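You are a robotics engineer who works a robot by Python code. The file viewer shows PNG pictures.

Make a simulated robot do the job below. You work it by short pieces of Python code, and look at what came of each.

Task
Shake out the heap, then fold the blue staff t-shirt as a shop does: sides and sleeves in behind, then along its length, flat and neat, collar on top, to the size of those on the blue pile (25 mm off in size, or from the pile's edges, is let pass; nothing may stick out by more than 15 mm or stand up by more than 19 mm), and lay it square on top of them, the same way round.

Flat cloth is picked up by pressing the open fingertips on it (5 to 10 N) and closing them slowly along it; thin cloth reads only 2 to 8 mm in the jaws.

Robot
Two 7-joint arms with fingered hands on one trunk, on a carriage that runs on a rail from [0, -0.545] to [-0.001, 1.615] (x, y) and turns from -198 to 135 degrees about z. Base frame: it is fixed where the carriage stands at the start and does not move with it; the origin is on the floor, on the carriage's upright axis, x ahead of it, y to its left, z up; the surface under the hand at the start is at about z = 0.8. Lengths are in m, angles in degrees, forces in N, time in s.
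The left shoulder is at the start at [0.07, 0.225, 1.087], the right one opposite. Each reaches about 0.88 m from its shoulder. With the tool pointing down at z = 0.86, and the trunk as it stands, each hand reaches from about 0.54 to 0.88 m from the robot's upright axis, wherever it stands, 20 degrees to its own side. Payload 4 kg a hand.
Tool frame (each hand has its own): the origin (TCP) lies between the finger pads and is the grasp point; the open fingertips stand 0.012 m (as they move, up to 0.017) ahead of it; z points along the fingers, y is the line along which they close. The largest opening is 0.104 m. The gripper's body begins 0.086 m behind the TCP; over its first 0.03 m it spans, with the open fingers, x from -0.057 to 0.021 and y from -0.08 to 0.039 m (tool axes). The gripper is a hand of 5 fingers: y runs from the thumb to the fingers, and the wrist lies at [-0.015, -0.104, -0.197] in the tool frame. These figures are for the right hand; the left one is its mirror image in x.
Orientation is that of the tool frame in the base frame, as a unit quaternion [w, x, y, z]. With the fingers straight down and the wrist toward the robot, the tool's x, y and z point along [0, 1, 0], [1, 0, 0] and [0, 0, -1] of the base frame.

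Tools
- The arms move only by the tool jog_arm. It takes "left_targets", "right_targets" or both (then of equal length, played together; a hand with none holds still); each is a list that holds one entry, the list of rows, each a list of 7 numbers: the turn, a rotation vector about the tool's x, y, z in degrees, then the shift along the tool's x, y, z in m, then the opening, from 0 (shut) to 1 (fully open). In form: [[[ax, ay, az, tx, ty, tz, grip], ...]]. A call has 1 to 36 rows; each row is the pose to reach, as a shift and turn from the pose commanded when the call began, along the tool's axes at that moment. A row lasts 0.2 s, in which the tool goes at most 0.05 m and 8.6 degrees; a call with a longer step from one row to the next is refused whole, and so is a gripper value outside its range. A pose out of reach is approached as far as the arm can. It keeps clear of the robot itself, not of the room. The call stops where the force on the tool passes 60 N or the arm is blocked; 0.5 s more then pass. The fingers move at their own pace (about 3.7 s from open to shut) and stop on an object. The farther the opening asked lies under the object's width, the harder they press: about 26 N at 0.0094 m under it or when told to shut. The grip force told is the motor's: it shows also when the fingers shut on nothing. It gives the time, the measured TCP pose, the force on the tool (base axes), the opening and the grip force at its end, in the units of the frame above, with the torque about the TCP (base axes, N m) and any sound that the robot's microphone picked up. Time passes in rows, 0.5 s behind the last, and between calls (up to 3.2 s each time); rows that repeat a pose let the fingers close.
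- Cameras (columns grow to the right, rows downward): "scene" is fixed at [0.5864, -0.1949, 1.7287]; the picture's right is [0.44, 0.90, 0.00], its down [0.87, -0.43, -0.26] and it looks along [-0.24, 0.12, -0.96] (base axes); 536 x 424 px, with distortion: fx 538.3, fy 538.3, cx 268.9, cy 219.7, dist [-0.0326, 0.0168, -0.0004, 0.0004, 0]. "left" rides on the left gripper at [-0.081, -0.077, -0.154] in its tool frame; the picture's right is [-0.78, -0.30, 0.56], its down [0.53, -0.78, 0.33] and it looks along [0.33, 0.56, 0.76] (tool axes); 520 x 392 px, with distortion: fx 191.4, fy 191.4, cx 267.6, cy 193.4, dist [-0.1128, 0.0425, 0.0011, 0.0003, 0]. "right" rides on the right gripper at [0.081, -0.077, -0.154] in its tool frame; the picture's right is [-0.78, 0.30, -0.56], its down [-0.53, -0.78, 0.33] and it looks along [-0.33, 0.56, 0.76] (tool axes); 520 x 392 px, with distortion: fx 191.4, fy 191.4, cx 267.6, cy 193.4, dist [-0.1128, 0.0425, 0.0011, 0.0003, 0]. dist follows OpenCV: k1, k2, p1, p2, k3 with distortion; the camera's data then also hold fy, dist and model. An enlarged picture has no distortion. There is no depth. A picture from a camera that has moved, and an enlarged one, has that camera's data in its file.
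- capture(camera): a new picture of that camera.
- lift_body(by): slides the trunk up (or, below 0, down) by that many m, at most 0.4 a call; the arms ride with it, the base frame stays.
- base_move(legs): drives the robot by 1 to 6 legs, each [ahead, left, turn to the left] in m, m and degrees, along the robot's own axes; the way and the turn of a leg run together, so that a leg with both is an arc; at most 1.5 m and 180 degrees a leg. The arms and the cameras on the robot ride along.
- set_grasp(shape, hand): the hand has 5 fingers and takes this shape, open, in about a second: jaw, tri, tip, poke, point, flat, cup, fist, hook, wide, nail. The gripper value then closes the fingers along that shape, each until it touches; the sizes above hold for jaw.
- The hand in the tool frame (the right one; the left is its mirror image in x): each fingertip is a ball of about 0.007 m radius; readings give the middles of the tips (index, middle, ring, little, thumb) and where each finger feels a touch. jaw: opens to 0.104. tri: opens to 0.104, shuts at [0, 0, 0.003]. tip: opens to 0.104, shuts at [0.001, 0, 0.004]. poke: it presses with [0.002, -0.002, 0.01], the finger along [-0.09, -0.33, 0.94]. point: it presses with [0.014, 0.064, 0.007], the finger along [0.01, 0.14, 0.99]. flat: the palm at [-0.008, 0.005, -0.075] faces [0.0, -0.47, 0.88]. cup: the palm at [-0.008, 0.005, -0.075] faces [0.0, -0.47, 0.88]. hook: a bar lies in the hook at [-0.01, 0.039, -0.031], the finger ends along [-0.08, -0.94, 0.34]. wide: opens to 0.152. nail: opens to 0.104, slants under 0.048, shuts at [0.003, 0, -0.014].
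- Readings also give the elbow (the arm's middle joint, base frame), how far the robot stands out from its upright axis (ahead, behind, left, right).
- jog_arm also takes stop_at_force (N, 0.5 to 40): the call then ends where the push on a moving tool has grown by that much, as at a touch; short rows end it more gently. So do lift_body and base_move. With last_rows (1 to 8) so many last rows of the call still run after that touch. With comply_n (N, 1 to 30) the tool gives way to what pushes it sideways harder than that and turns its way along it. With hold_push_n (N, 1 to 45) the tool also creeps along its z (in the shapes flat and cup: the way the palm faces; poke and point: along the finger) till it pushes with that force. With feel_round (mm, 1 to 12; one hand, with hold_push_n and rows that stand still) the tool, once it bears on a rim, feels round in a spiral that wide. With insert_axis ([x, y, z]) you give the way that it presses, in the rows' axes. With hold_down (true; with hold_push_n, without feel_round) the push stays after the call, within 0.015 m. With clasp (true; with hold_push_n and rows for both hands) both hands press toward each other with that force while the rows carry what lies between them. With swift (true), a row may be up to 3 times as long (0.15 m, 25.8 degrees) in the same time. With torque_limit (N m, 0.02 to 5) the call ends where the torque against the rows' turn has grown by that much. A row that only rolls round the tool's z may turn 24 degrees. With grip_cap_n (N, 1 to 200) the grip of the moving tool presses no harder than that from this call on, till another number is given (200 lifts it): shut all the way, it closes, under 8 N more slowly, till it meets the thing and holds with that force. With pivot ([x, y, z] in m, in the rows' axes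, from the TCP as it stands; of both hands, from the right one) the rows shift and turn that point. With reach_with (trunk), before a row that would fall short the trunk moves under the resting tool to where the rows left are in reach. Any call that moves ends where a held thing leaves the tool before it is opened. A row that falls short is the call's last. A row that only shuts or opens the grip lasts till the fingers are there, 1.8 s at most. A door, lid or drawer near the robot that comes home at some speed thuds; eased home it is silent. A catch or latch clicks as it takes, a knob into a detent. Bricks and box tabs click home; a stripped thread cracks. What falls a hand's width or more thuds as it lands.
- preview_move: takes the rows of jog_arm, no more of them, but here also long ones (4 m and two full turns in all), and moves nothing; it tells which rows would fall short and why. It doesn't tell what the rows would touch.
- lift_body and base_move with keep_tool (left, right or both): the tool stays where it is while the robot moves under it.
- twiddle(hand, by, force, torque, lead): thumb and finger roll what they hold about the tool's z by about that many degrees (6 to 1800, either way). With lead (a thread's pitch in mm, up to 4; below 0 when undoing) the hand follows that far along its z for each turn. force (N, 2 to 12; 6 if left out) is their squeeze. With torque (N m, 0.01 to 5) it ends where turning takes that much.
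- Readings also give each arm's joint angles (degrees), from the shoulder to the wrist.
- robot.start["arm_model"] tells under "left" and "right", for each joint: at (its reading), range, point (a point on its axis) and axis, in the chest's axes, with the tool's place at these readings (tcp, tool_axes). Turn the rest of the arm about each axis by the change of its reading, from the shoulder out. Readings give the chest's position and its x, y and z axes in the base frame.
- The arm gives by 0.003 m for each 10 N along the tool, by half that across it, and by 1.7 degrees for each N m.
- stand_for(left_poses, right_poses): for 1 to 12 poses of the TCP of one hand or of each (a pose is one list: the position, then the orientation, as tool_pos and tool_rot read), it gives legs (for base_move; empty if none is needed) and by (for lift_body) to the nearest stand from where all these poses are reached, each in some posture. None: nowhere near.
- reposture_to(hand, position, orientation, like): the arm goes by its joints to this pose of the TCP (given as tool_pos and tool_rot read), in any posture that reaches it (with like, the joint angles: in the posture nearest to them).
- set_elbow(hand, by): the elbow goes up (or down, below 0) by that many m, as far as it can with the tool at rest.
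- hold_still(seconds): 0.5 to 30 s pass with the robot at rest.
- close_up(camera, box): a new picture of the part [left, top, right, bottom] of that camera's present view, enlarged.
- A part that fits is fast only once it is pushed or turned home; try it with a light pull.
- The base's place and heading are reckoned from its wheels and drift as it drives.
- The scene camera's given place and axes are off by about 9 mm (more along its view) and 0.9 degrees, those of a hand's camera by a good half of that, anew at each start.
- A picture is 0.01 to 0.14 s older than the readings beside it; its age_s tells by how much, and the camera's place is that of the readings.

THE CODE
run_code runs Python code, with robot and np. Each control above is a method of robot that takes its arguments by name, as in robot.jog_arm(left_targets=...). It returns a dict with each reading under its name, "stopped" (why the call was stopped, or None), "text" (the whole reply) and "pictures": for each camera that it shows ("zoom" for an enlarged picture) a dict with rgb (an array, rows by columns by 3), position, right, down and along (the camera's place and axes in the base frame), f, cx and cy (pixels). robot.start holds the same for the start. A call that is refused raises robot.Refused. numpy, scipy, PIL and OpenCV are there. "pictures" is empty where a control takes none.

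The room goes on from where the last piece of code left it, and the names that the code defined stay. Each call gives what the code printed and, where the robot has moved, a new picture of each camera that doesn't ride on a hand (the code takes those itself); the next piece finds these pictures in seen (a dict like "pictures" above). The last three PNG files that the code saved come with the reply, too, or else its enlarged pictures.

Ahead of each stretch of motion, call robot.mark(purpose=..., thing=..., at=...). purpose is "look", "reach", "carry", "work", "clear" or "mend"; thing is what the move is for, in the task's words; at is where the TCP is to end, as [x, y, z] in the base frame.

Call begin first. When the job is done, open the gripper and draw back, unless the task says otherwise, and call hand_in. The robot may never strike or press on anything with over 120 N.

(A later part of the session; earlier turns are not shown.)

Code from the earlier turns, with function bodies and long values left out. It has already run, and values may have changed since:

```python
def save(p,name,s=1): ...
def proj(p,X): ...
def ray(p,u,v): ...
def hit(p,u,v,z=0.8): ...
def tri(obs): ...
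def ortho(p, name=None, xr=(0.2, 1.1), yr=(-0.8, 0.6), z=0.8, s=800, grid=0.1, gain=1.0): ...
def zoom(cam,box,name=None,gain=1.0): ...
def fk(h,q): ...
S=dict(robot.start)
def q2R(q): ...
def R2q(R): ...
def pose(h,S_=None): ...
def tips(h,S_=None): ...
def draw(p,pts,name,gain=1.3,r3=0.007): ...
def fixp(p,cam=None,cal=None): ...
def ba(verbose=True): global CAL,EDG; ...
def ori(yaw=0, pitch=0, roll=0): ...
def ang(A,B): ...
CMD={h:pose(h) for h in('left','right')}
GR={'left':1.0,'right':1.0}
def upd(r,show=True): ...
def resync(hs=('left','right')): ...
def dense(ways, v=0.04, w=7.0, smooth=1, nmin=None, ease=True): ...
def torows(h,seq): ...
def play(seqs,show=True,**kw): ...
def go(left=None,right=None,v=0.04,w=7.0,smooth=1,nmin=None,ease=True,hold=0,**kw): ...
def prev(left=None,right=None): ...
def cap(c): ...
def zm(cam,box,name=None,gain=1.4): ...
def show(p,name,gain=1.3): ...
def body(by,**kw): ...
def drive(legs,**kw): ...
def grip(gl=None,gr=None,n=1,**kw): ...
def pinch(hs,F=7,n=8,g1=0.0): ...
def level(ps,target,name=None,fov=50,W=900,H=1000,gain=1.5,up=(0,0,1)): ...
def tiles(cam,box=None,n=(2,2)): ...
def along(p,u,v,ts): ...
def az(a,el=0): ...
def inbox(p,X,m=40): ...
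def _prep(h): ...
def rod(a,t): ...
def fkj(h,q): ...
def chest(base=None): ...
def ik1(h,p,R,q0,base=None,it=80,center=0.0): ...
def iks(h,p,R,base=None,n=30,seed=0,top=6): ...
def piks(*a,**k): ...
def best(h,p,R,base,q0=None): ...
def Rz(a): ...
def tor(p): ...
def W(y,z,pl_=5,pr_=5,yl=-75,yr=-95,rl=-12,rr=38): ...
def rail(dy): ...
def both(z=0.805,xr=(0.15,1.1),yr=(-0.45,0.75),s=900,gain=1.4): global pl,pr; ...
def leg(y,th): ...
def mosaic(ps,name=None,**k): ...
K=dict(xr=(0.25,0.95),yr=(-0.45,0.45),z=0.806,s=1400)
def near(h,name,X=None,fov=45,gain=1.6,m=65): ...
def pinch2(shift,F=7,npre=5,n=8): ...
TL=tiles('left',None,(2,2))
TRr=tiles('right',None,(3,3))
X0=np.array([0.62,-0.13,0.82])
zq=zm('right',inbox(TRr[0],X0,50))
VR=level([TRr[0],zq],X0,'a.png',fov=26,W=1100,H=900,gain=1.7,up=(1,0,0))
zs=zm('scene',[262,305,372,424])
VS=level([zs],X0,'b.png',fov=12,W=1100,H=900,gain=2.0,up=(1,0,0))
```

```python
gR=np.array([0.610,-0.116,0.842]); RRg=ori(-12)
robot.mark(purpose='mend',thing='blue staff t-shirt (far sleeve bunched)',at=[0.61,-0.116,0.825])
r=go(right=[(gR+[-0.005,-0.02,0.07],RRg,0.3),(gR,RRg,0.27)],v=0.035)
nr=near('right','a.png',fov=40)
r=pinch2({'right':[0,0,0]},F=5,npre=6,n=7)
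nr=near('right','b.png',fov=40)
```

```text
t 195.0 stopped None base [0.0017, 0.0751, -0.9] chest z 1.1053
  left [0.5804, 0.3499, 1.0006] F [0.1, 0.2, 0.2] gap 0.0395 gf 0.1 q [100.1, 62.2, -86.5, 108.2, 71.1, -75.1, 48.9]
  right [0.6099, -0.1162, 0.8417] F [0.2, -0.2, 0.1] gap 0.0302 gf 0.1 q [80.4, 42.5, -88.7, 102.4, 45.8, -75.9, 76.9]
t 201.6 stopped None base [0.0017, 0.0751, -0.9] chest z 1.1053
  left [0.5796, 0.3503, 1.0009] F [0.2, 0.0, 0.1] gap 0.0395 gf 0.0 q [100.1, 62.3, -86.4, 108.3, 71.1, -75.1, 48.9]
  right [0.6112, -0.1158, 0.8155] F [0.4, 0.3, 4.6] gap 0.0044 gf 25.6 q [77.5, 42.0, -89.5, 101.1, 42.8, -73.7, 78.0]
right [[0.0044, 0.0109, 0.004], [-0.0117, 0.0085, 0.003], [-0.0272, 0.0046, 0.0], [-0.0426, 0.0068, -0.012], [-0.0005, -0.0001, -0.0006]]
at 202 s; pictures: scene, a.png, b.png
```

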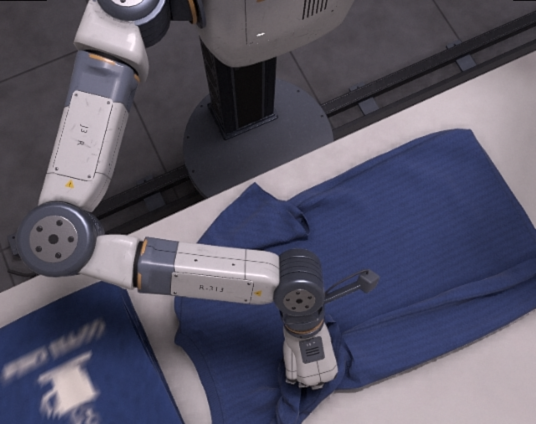

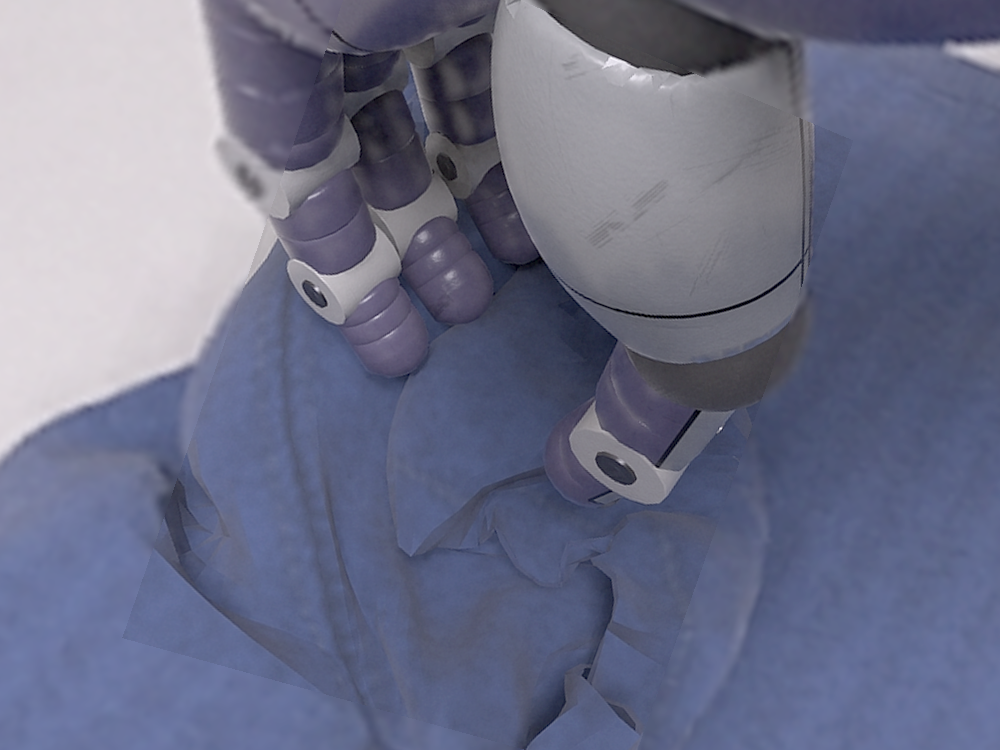

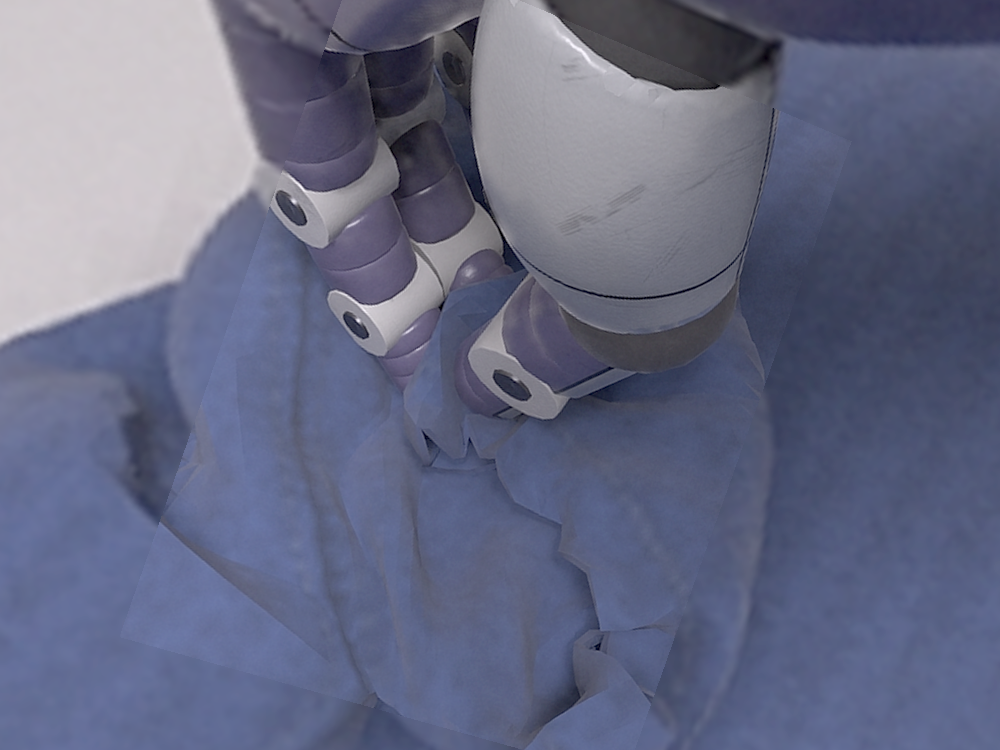

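```python
CMD['right']=(CMD['right'][0]-[0,0,0.004],CMD['right'][1])
Rw=[([0.612,-0.125,0.86],ori(-12,0,8),0),([0.625,-0.19,0.93],ori(-12,8,25),0),([0.655,-0.25,0.97],ori(-12,12,35),0)]
prev(right=Rw)
robot.mark(purpose='mend',thing='blue staff t-shirt (far sleeve bunched)',at=[0.655,-0.25,0.97])
r=go(right=Rw,v=0.02); resync(['right']); print(S['right_elbow'])
TRr=tiles('right',[0,100,340,392],(2,2));VR=level(TRr,[0.66,-0.17,0.87],'b.png',fov=65,W=1200,H=900,gain=1.6)
zs=zm('scene',[200,280,400,424],'c.png',1.9)
```

```text
every row is in reach
right fingertips at the last pose, as now bent (base frame): [[0.667, -0.247, 0.972], [0.663, -0.26, 0.963], [0.658, -0.274, 0.956], [0.656, -0.294, 0.957], [0.655, -0.251, 0.971]]
t 204.8 stopped None base [0.0017, 0.0751, -0.9] chest z 1.1076
  left [0.58, 0.35, 1.0007] F [0.1, 0.1, 0.2] gap 0.0395 gf 0.2 q [99.9, 62.4, -86.6, 108.5, 70.9, -74.9, 49.1]
  right [0.6551, -0.2515, 0.9702] F [-0.7, 0.2, -0.1] gap 0.001 gf 26.2 q [75.9, 68.5, -73.4, 95.8, 77.3, -35.7, 50.2]
[0.202, -0.466, 1.079]
at 206 s; pictures: scene, b.png, c.png
```

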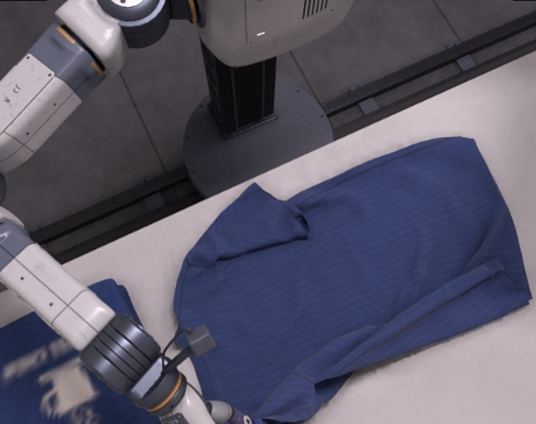

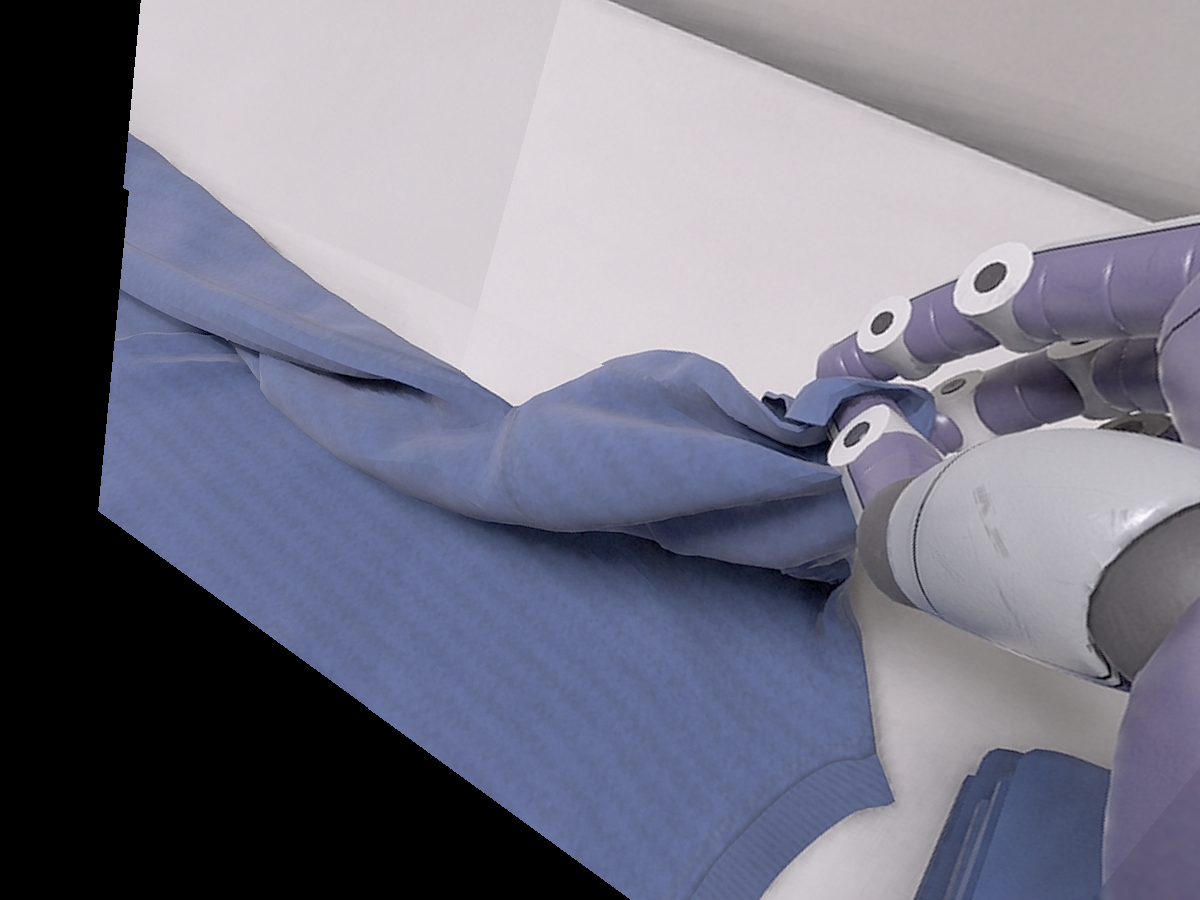

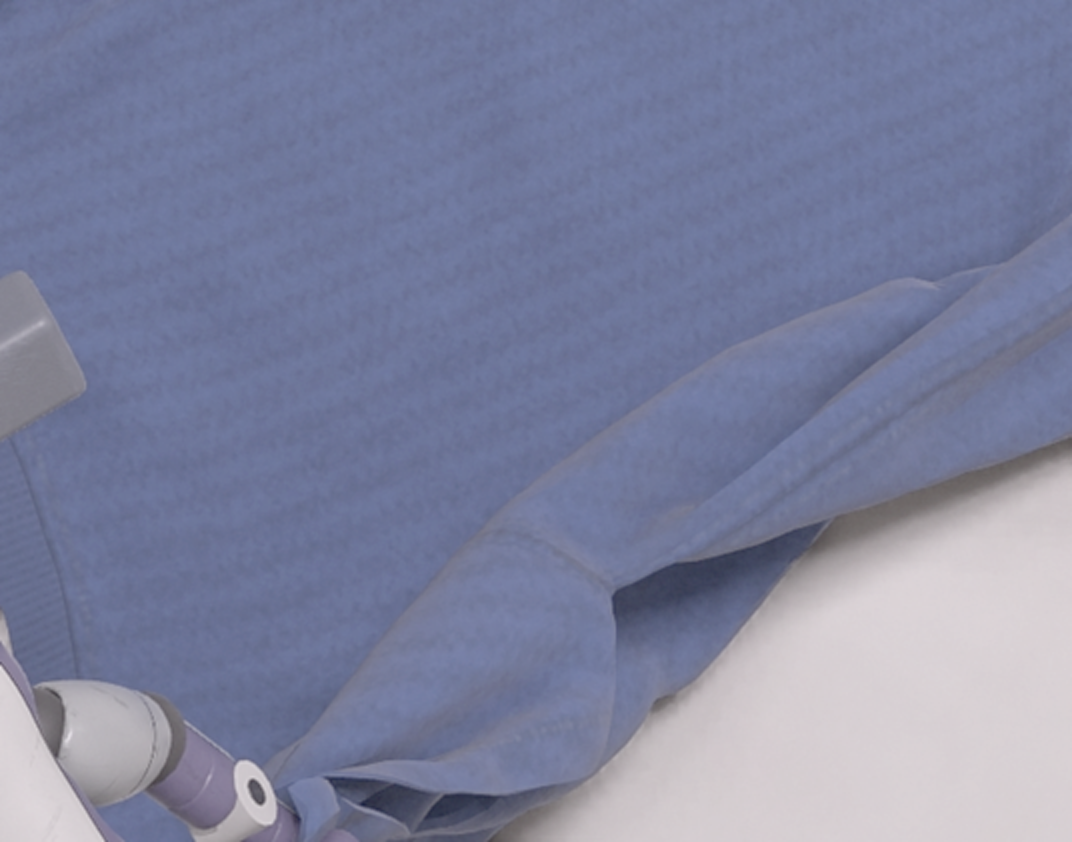

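```python
TS=tiles('scene',None,(2,2));_=mosaic(TS,'c.png',gain=1.8,**K)
TL=tiles('left',None,(2,2));mosaic(TL,'a.png',**K)
nr=near('right','b.png',fov=40)
print(tri([(VR,515,405),(zs,613/2,590/2)]))
```

```text
(array([ 0.64348134, -0.14273533,  0.89822713]), [np.float64(0.0005663975373709854), np.float64(0.0005663975373709781)])
at 206 s; pictures: c.png, a.png, b.png
```

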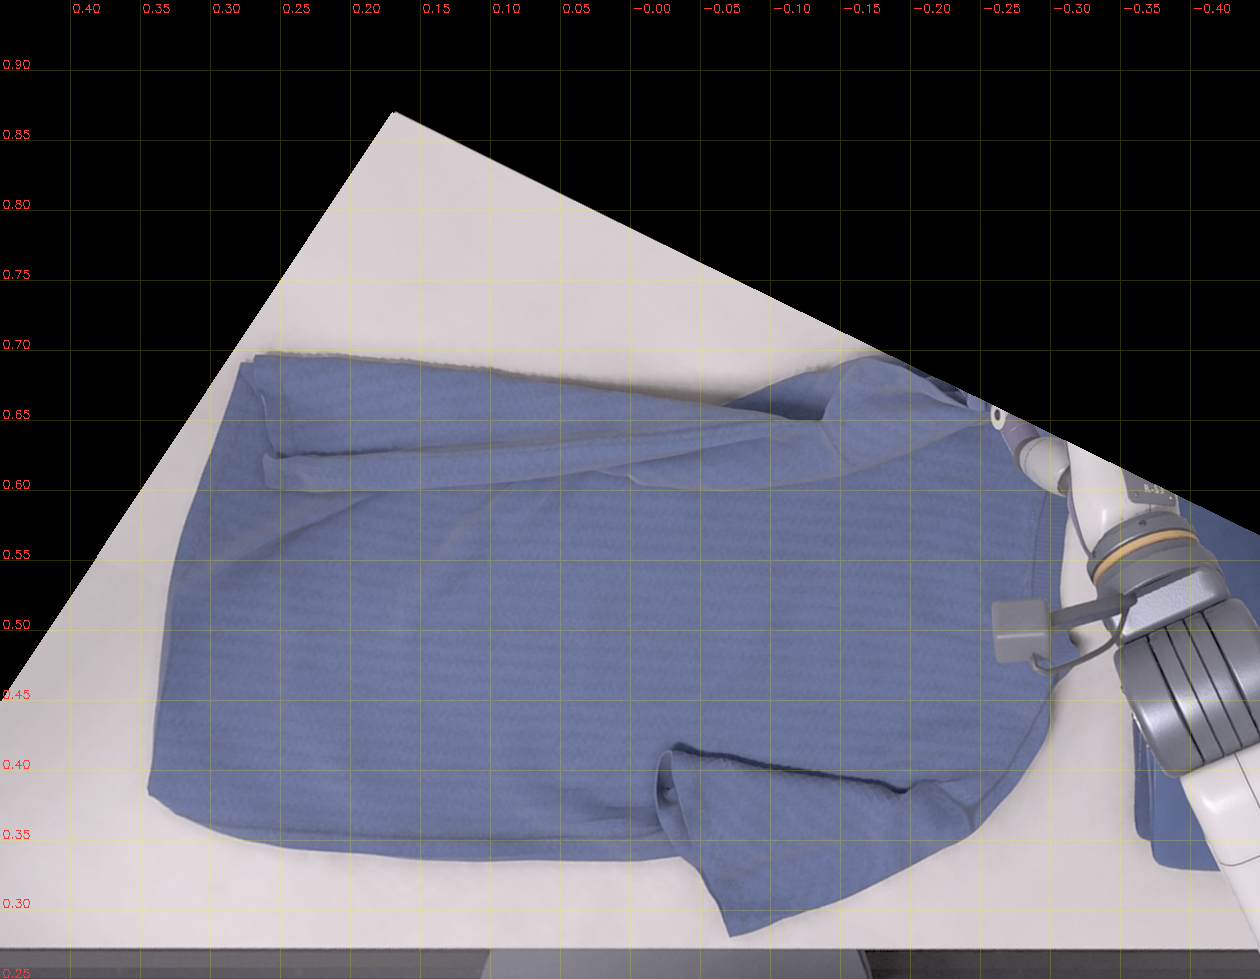

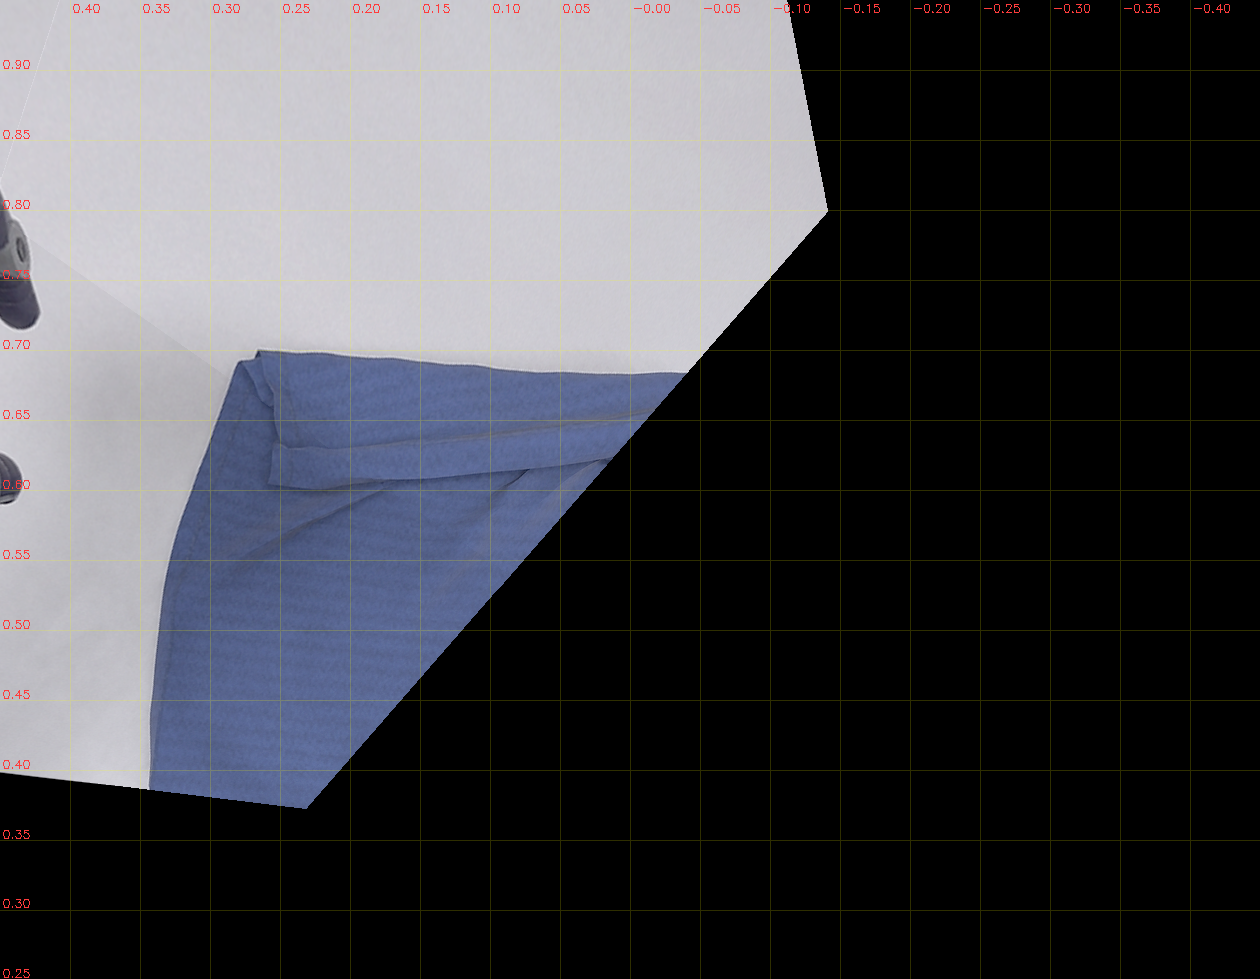

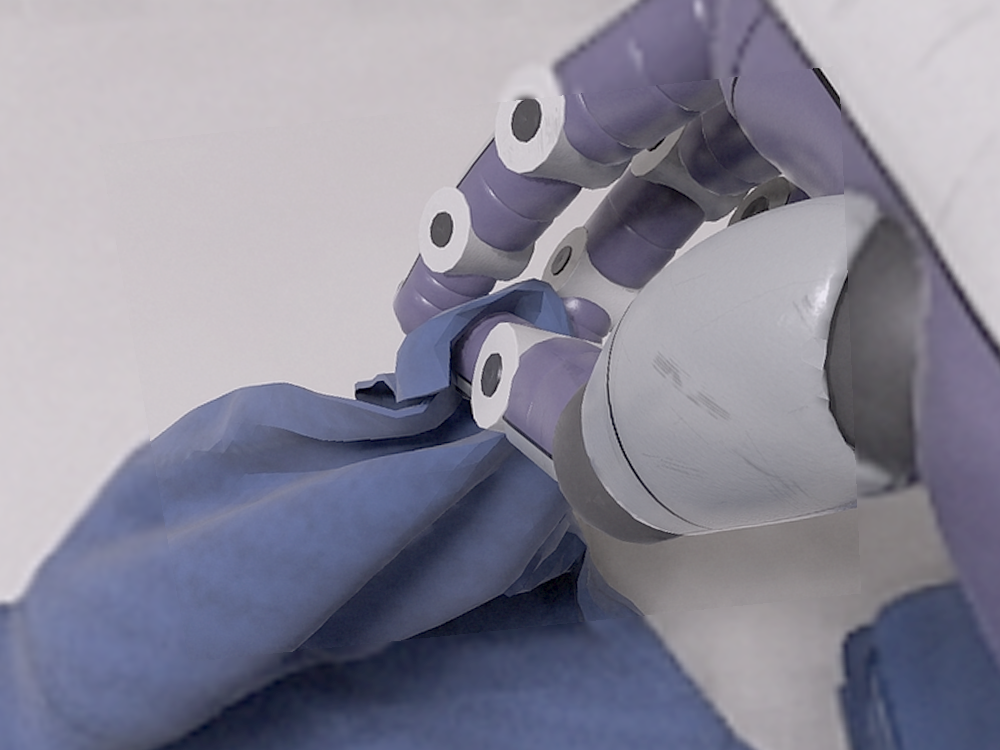

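```python
robot.mark(purpose='mend',thing='blue staff t-shirt (far side dragged askew)',at=[0.655,0.235,0.815])
gL=np.array([0.652,0.222,0.835])
r=go(left=[(gL+[-0.01,0.02,0.06],ori(0),0.45),(gL,ori(0),0.45)],right=[([0.665,-0.2,0.975],ori(-8,14,28),0),([0.668,-0.165,0.975],ori(-5,15,22),0)],v=0.03)
def stroke(h,ways,F=3,npre=5,v=0.012):
    p,R=CMD[h]; d=dense({h:ways},v,5,ease=False); d[h]=[(p,R,GR[h])]*npre+d[h]
    return play(d,hold_push_n=F)
r=stroke('left',[(gL+[0.008,0.06,0],None,None)],F=3,npre=7)
TS=tiles('scene',None,(2,2));_=mosaic(TS,'c.png',gain=1.8,**K)
TRr=tiles('right',[0,100,340,392],(2,2));VR=level(TRr,[0.66,-0.14,0.87],'b.png',fov=70,W=1200,H=900,gain=1.6)
nl=near('left','a.png',fov=70,m=90)
```

```text
t 208.4 stopped None base [0.0017, 0.075, -0.9] chest z 1.1073
  left [0.6521, 0.2222, 0.8355] F [0.0, 0.1, 0.3] gap 0.045 gf 0.0 q [83.5, 38.6, -93.4, 92.9, 51.0, -63.9, 65.6]
  right [0.6674, -0.1637, 0.9759] F [-0.2, -0.3, 0.0] gap 0.001 gf 25.8 q [81.6, 57.3, -76.6, 100.0, 58.2, -47.2, 60.6]
t 211.7 stopped None base [0.0017, 0.0751, -0.9] chest z 1.1073
  left [0.6601, 0.2825, 0.8206] F [0.3, -0.1, 0.0] gap 0.045 gf 0.0 q [81.3, 44.9, -92.6, 91.1, 52.2, -58.5, 58.9]
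  right [0.6676, -0.1641, 0.9758] F [-0.3, -0.1, 0.0] gap 0.001 gf 26.5 q [81.6, 57.4, -76.6, 100.0, 58.2, -47.2, 60.6]
at 212 s; pictures: scene, c.png, b.png, a.png
```

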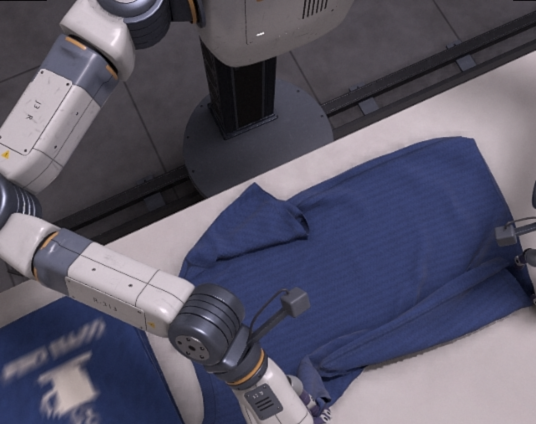

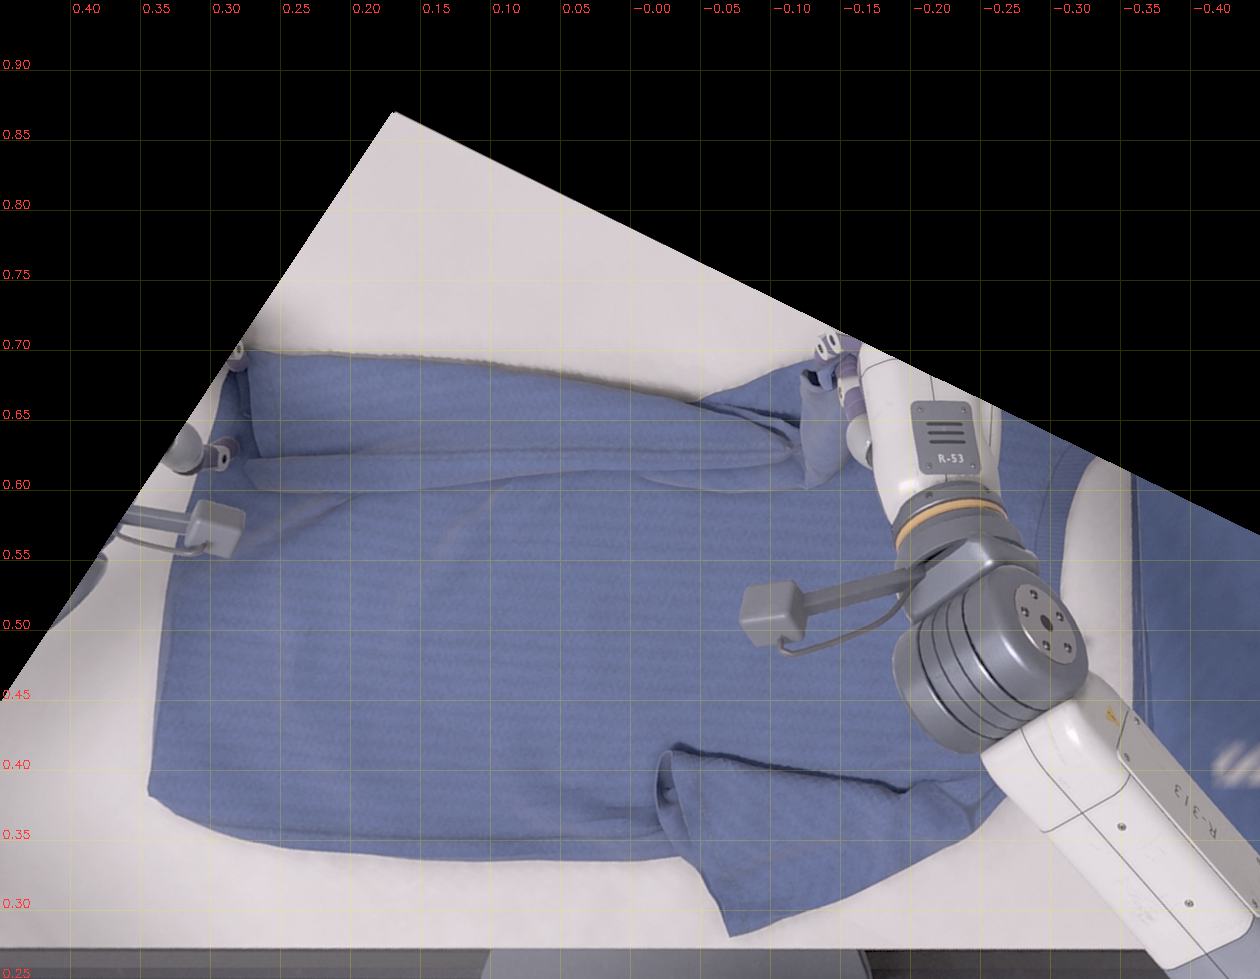

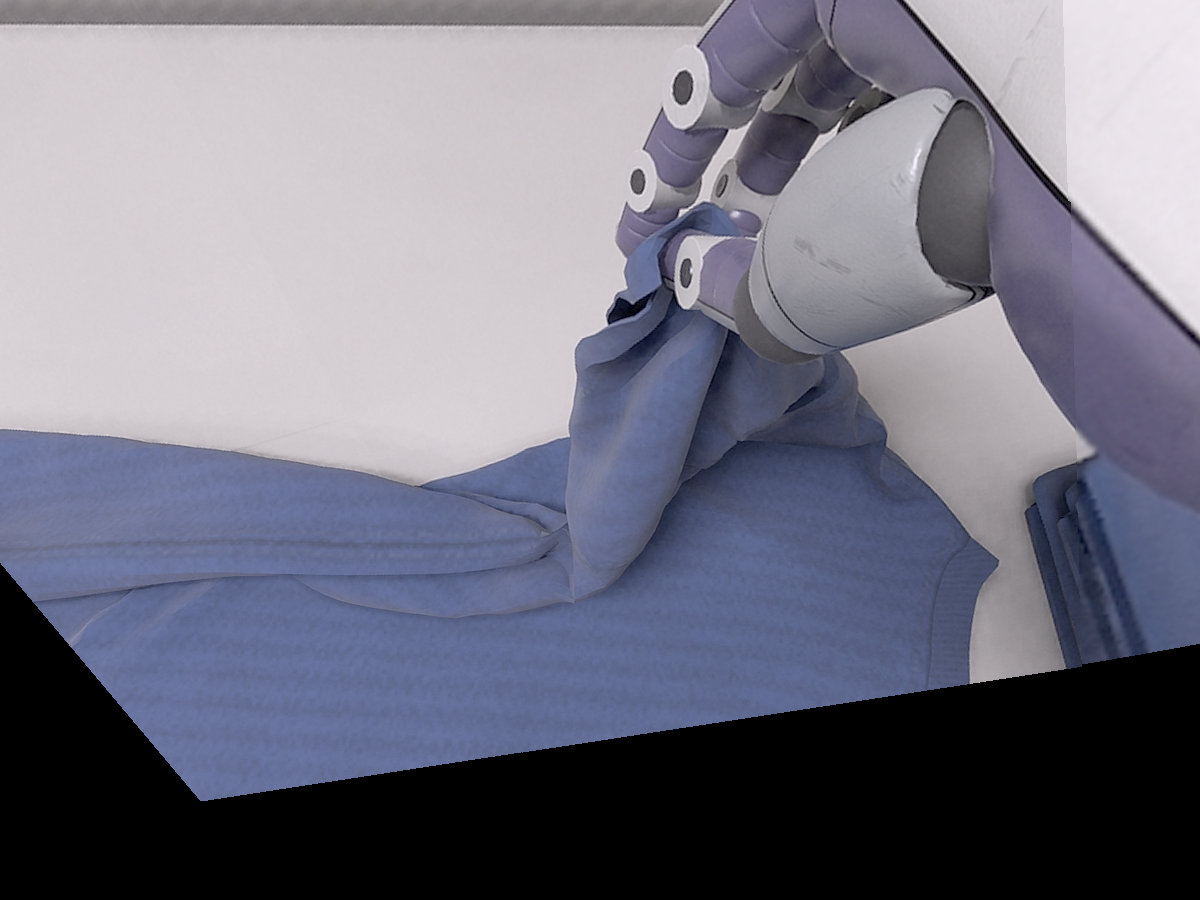

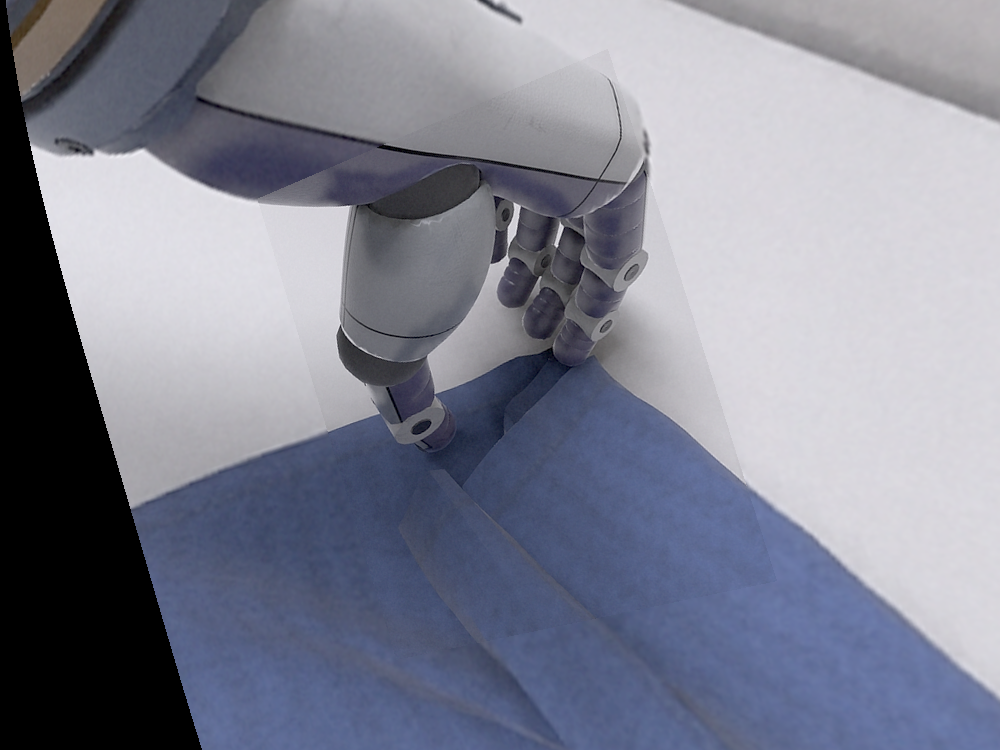

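```python
resync(['left'])
gL=np.array([0.628,0.243,0.822])
robot.mark(purpose='mend',thing='blue staff t-shirt (far side dragged askew)',at=list(gL))
r=go(left=[([0.645,0.265,0.836],None,0.35),(gL+[0,0,0.012],None,0.29),(gL,None,0.29)],v=0.015,ease=False)
r=pinch2({'left':[0,0,0]},F=6,npre=4,n=7)
CMD['left']=(CMD['left'][0]-[0,0,0.004],CMD['left'][1])
r=go(left=[([0.633,0.255,0.835],ori(0,5),0),([0.655,0.305,0.85],ori(0,10),0)],v=0.012); resync(['left'])
TS=tiles('scene',None,(2,2));_=mosaic(TS,'c.png',gain=1.8,**K)
TRr=tiles('right',[0,100,340,392],(2,2));VR=level(TRr,[0.66,-0.14,0.87],'b.png',fov=70,W=1200,H=900,gain=1.6)
nl=near('left','a.png',fov=70,m=90)
```

```text
t 213.2 stopped None base [0.0017, 0.0751, -0.9] chest z 1.1073
  left [0.6271, 0.2424, 0.8214] F [0.1, 0.4, 0.4] gap 0.0299 gf 0.0 q [80.5, 43.6, -92.2, 98.9, 47.9, -64.3, 66.9]
  right [0.6677, -0.1639, 0.9758] F [-0.1, -0.1, 0.0] gap 0.001 gf 25.9 q [81.6, 57.4, -76.6, 100.0, 58.2, -47.2, 60.6]
t 217.5 stopped None base [0.0017, 0.075, -0.9] chest z 1.1073
  left [0.6276, 0.2415, 0.8147] F [0.0, -1.3, 6.4] gap 0.0047 gf 26.5 q [79.6, 43.3, -92.2, 98.3, 46.9, -63.6, 67.1]
  right [0.6669, -0.1644, 0.9761] F [-0.2, 0.0, -0.2] gap 0.001 gf 26.1 q [81.5, 57.4, -76.6, 100.0, 58.2, -47.2, 60.6]
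left [[-0.0021, 0.0109, 0.0035], [0.0103, 0.0087, 0.0025], [0.0276, 0.0054, -0.0002], [0.0425, 0.0065, -0.0118], [0.0019, -0.0018, -0.0001]]
t 219.8 stopped None base [0.0017, 0.075, -0.9] chest z 1.1073
  left [0.655, 0.3065, 0.8505] F [0.3, 0.0, 0.0] gap 0.001 gf 26.2 q [79.7, 52.1, -89.8, 100.2, 41.0, -56.8, 64.3]
  right [0.6676, -0.164, 0.9758] F [-0.5, 0.1, 0.1] gap 0.001 gf 25.6 q [81.6, 57.4, -76.6, 100.0, 58.2, -47.2, 60.6]
at 220 s; pictures: scene, c.png, b.png, a.png
```

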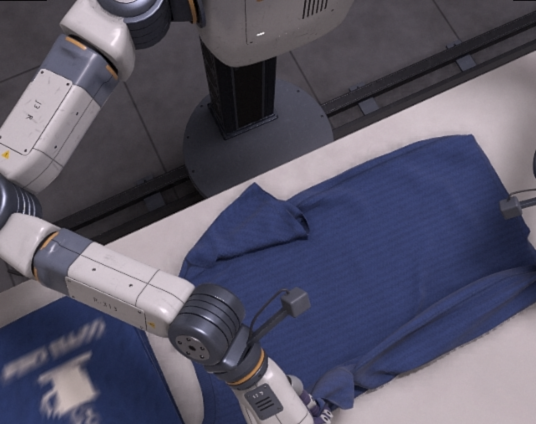

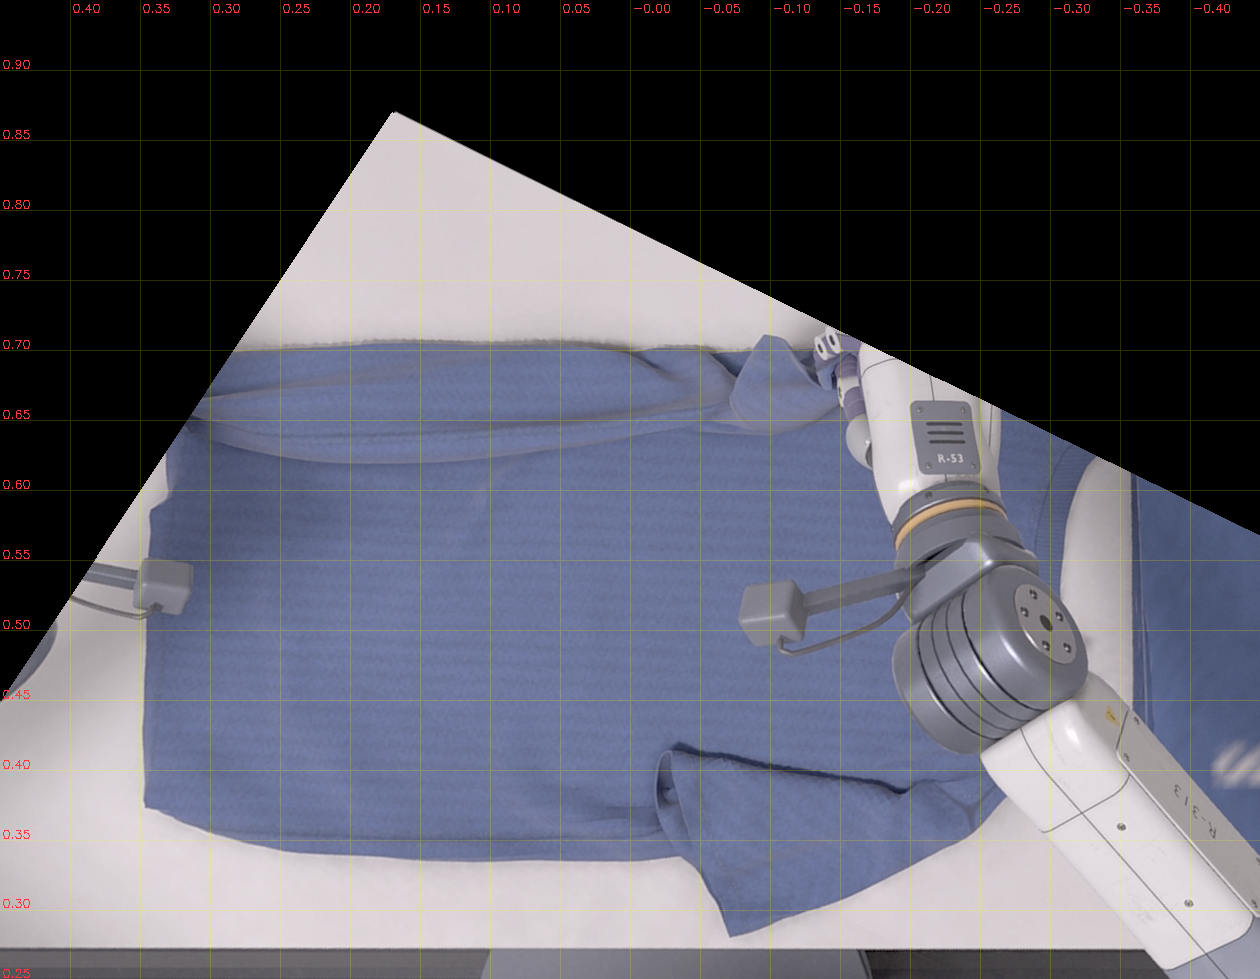

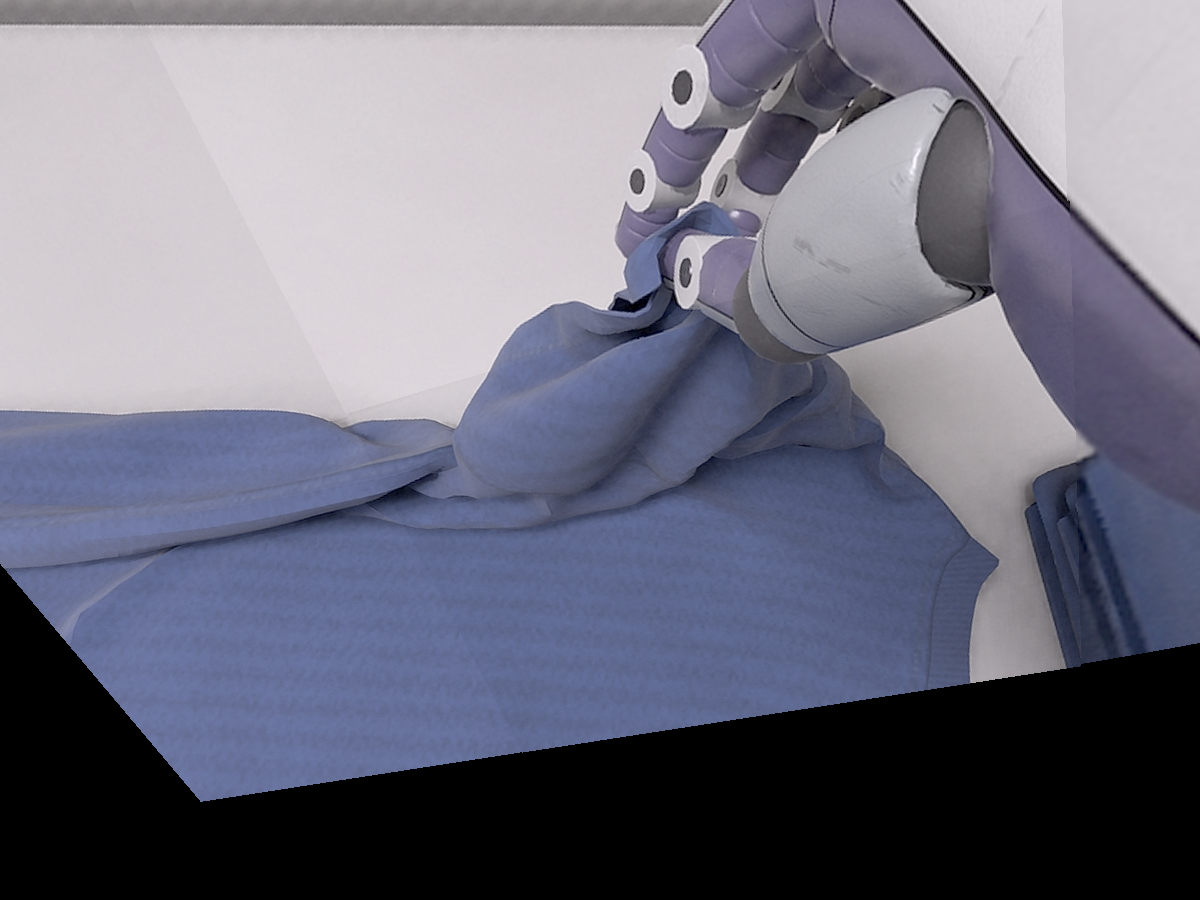

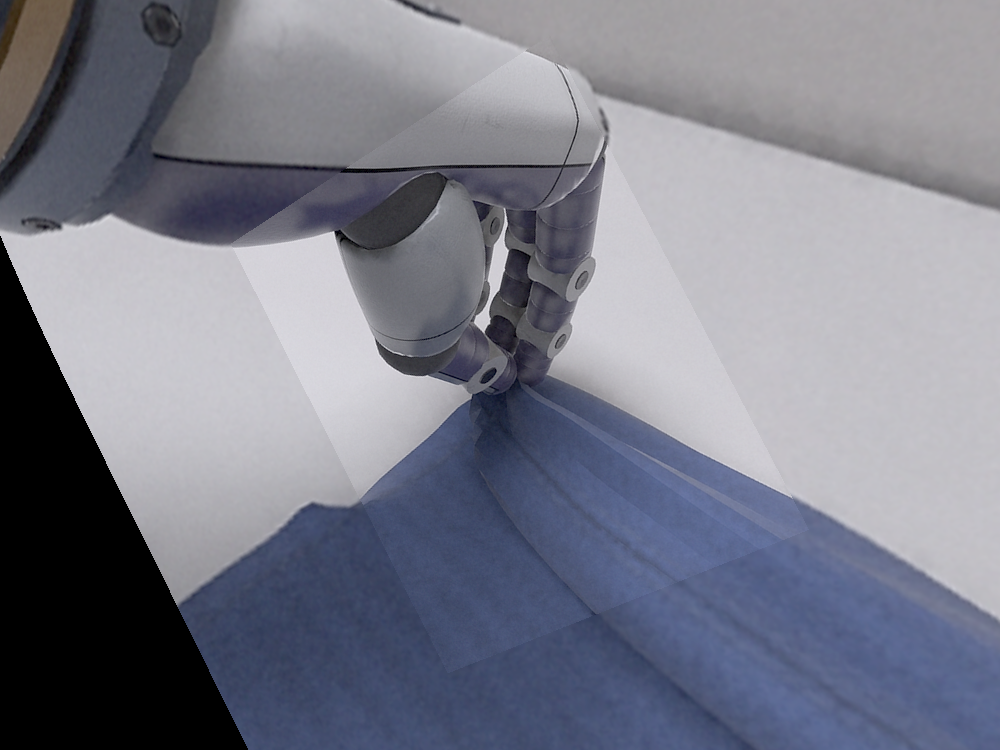

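```python
r=go(left=[([0.675,0.326,0.868],ori(0,12),0),([0.70,0.328,0.882],ori(0,15),0)],right=[([0.685,-0.158,0.988],ori(-3,15,18),0),([0.70,-0.155,0.997],ori(0,15,15),0)],v=0.012)
TS=tiles('scene',None,(2,2));_=mosaic(TS,'c.png',gain=1.8,**K)
TRr=tiles('right',[0,100,340,392],(2,2));VR=level(TRr,[0.69,-0.14,0.88],'b.png',fov=65,W=1200,H=900,gain=1.6)
nl=near('left','a.png',X=[0.7,0.25,0.84],fov=70,m=90)
```

```text
t 222.2 stopped None base [0.0017, 0.075, -0.9] chest z 1.1074
  left [0.7001, 0.3274, 0.8818] F [0.2, -0.1, -0.4] gap 0.001 gf 24.8 q [82.0, 51.4, -89.2, 93.5, 40.8, -50.9, 61.1]
  right [0.6991, -0.1538, 0.9977] F [0.1, 0.4, -0.2] gap 0.001 gf 25.6 q [87.0, 50.5, -78.4, 91.5, 62.5, -50.8, 50.1]
at 223 s; pictures: scene, c.png, b.png, a.png
```

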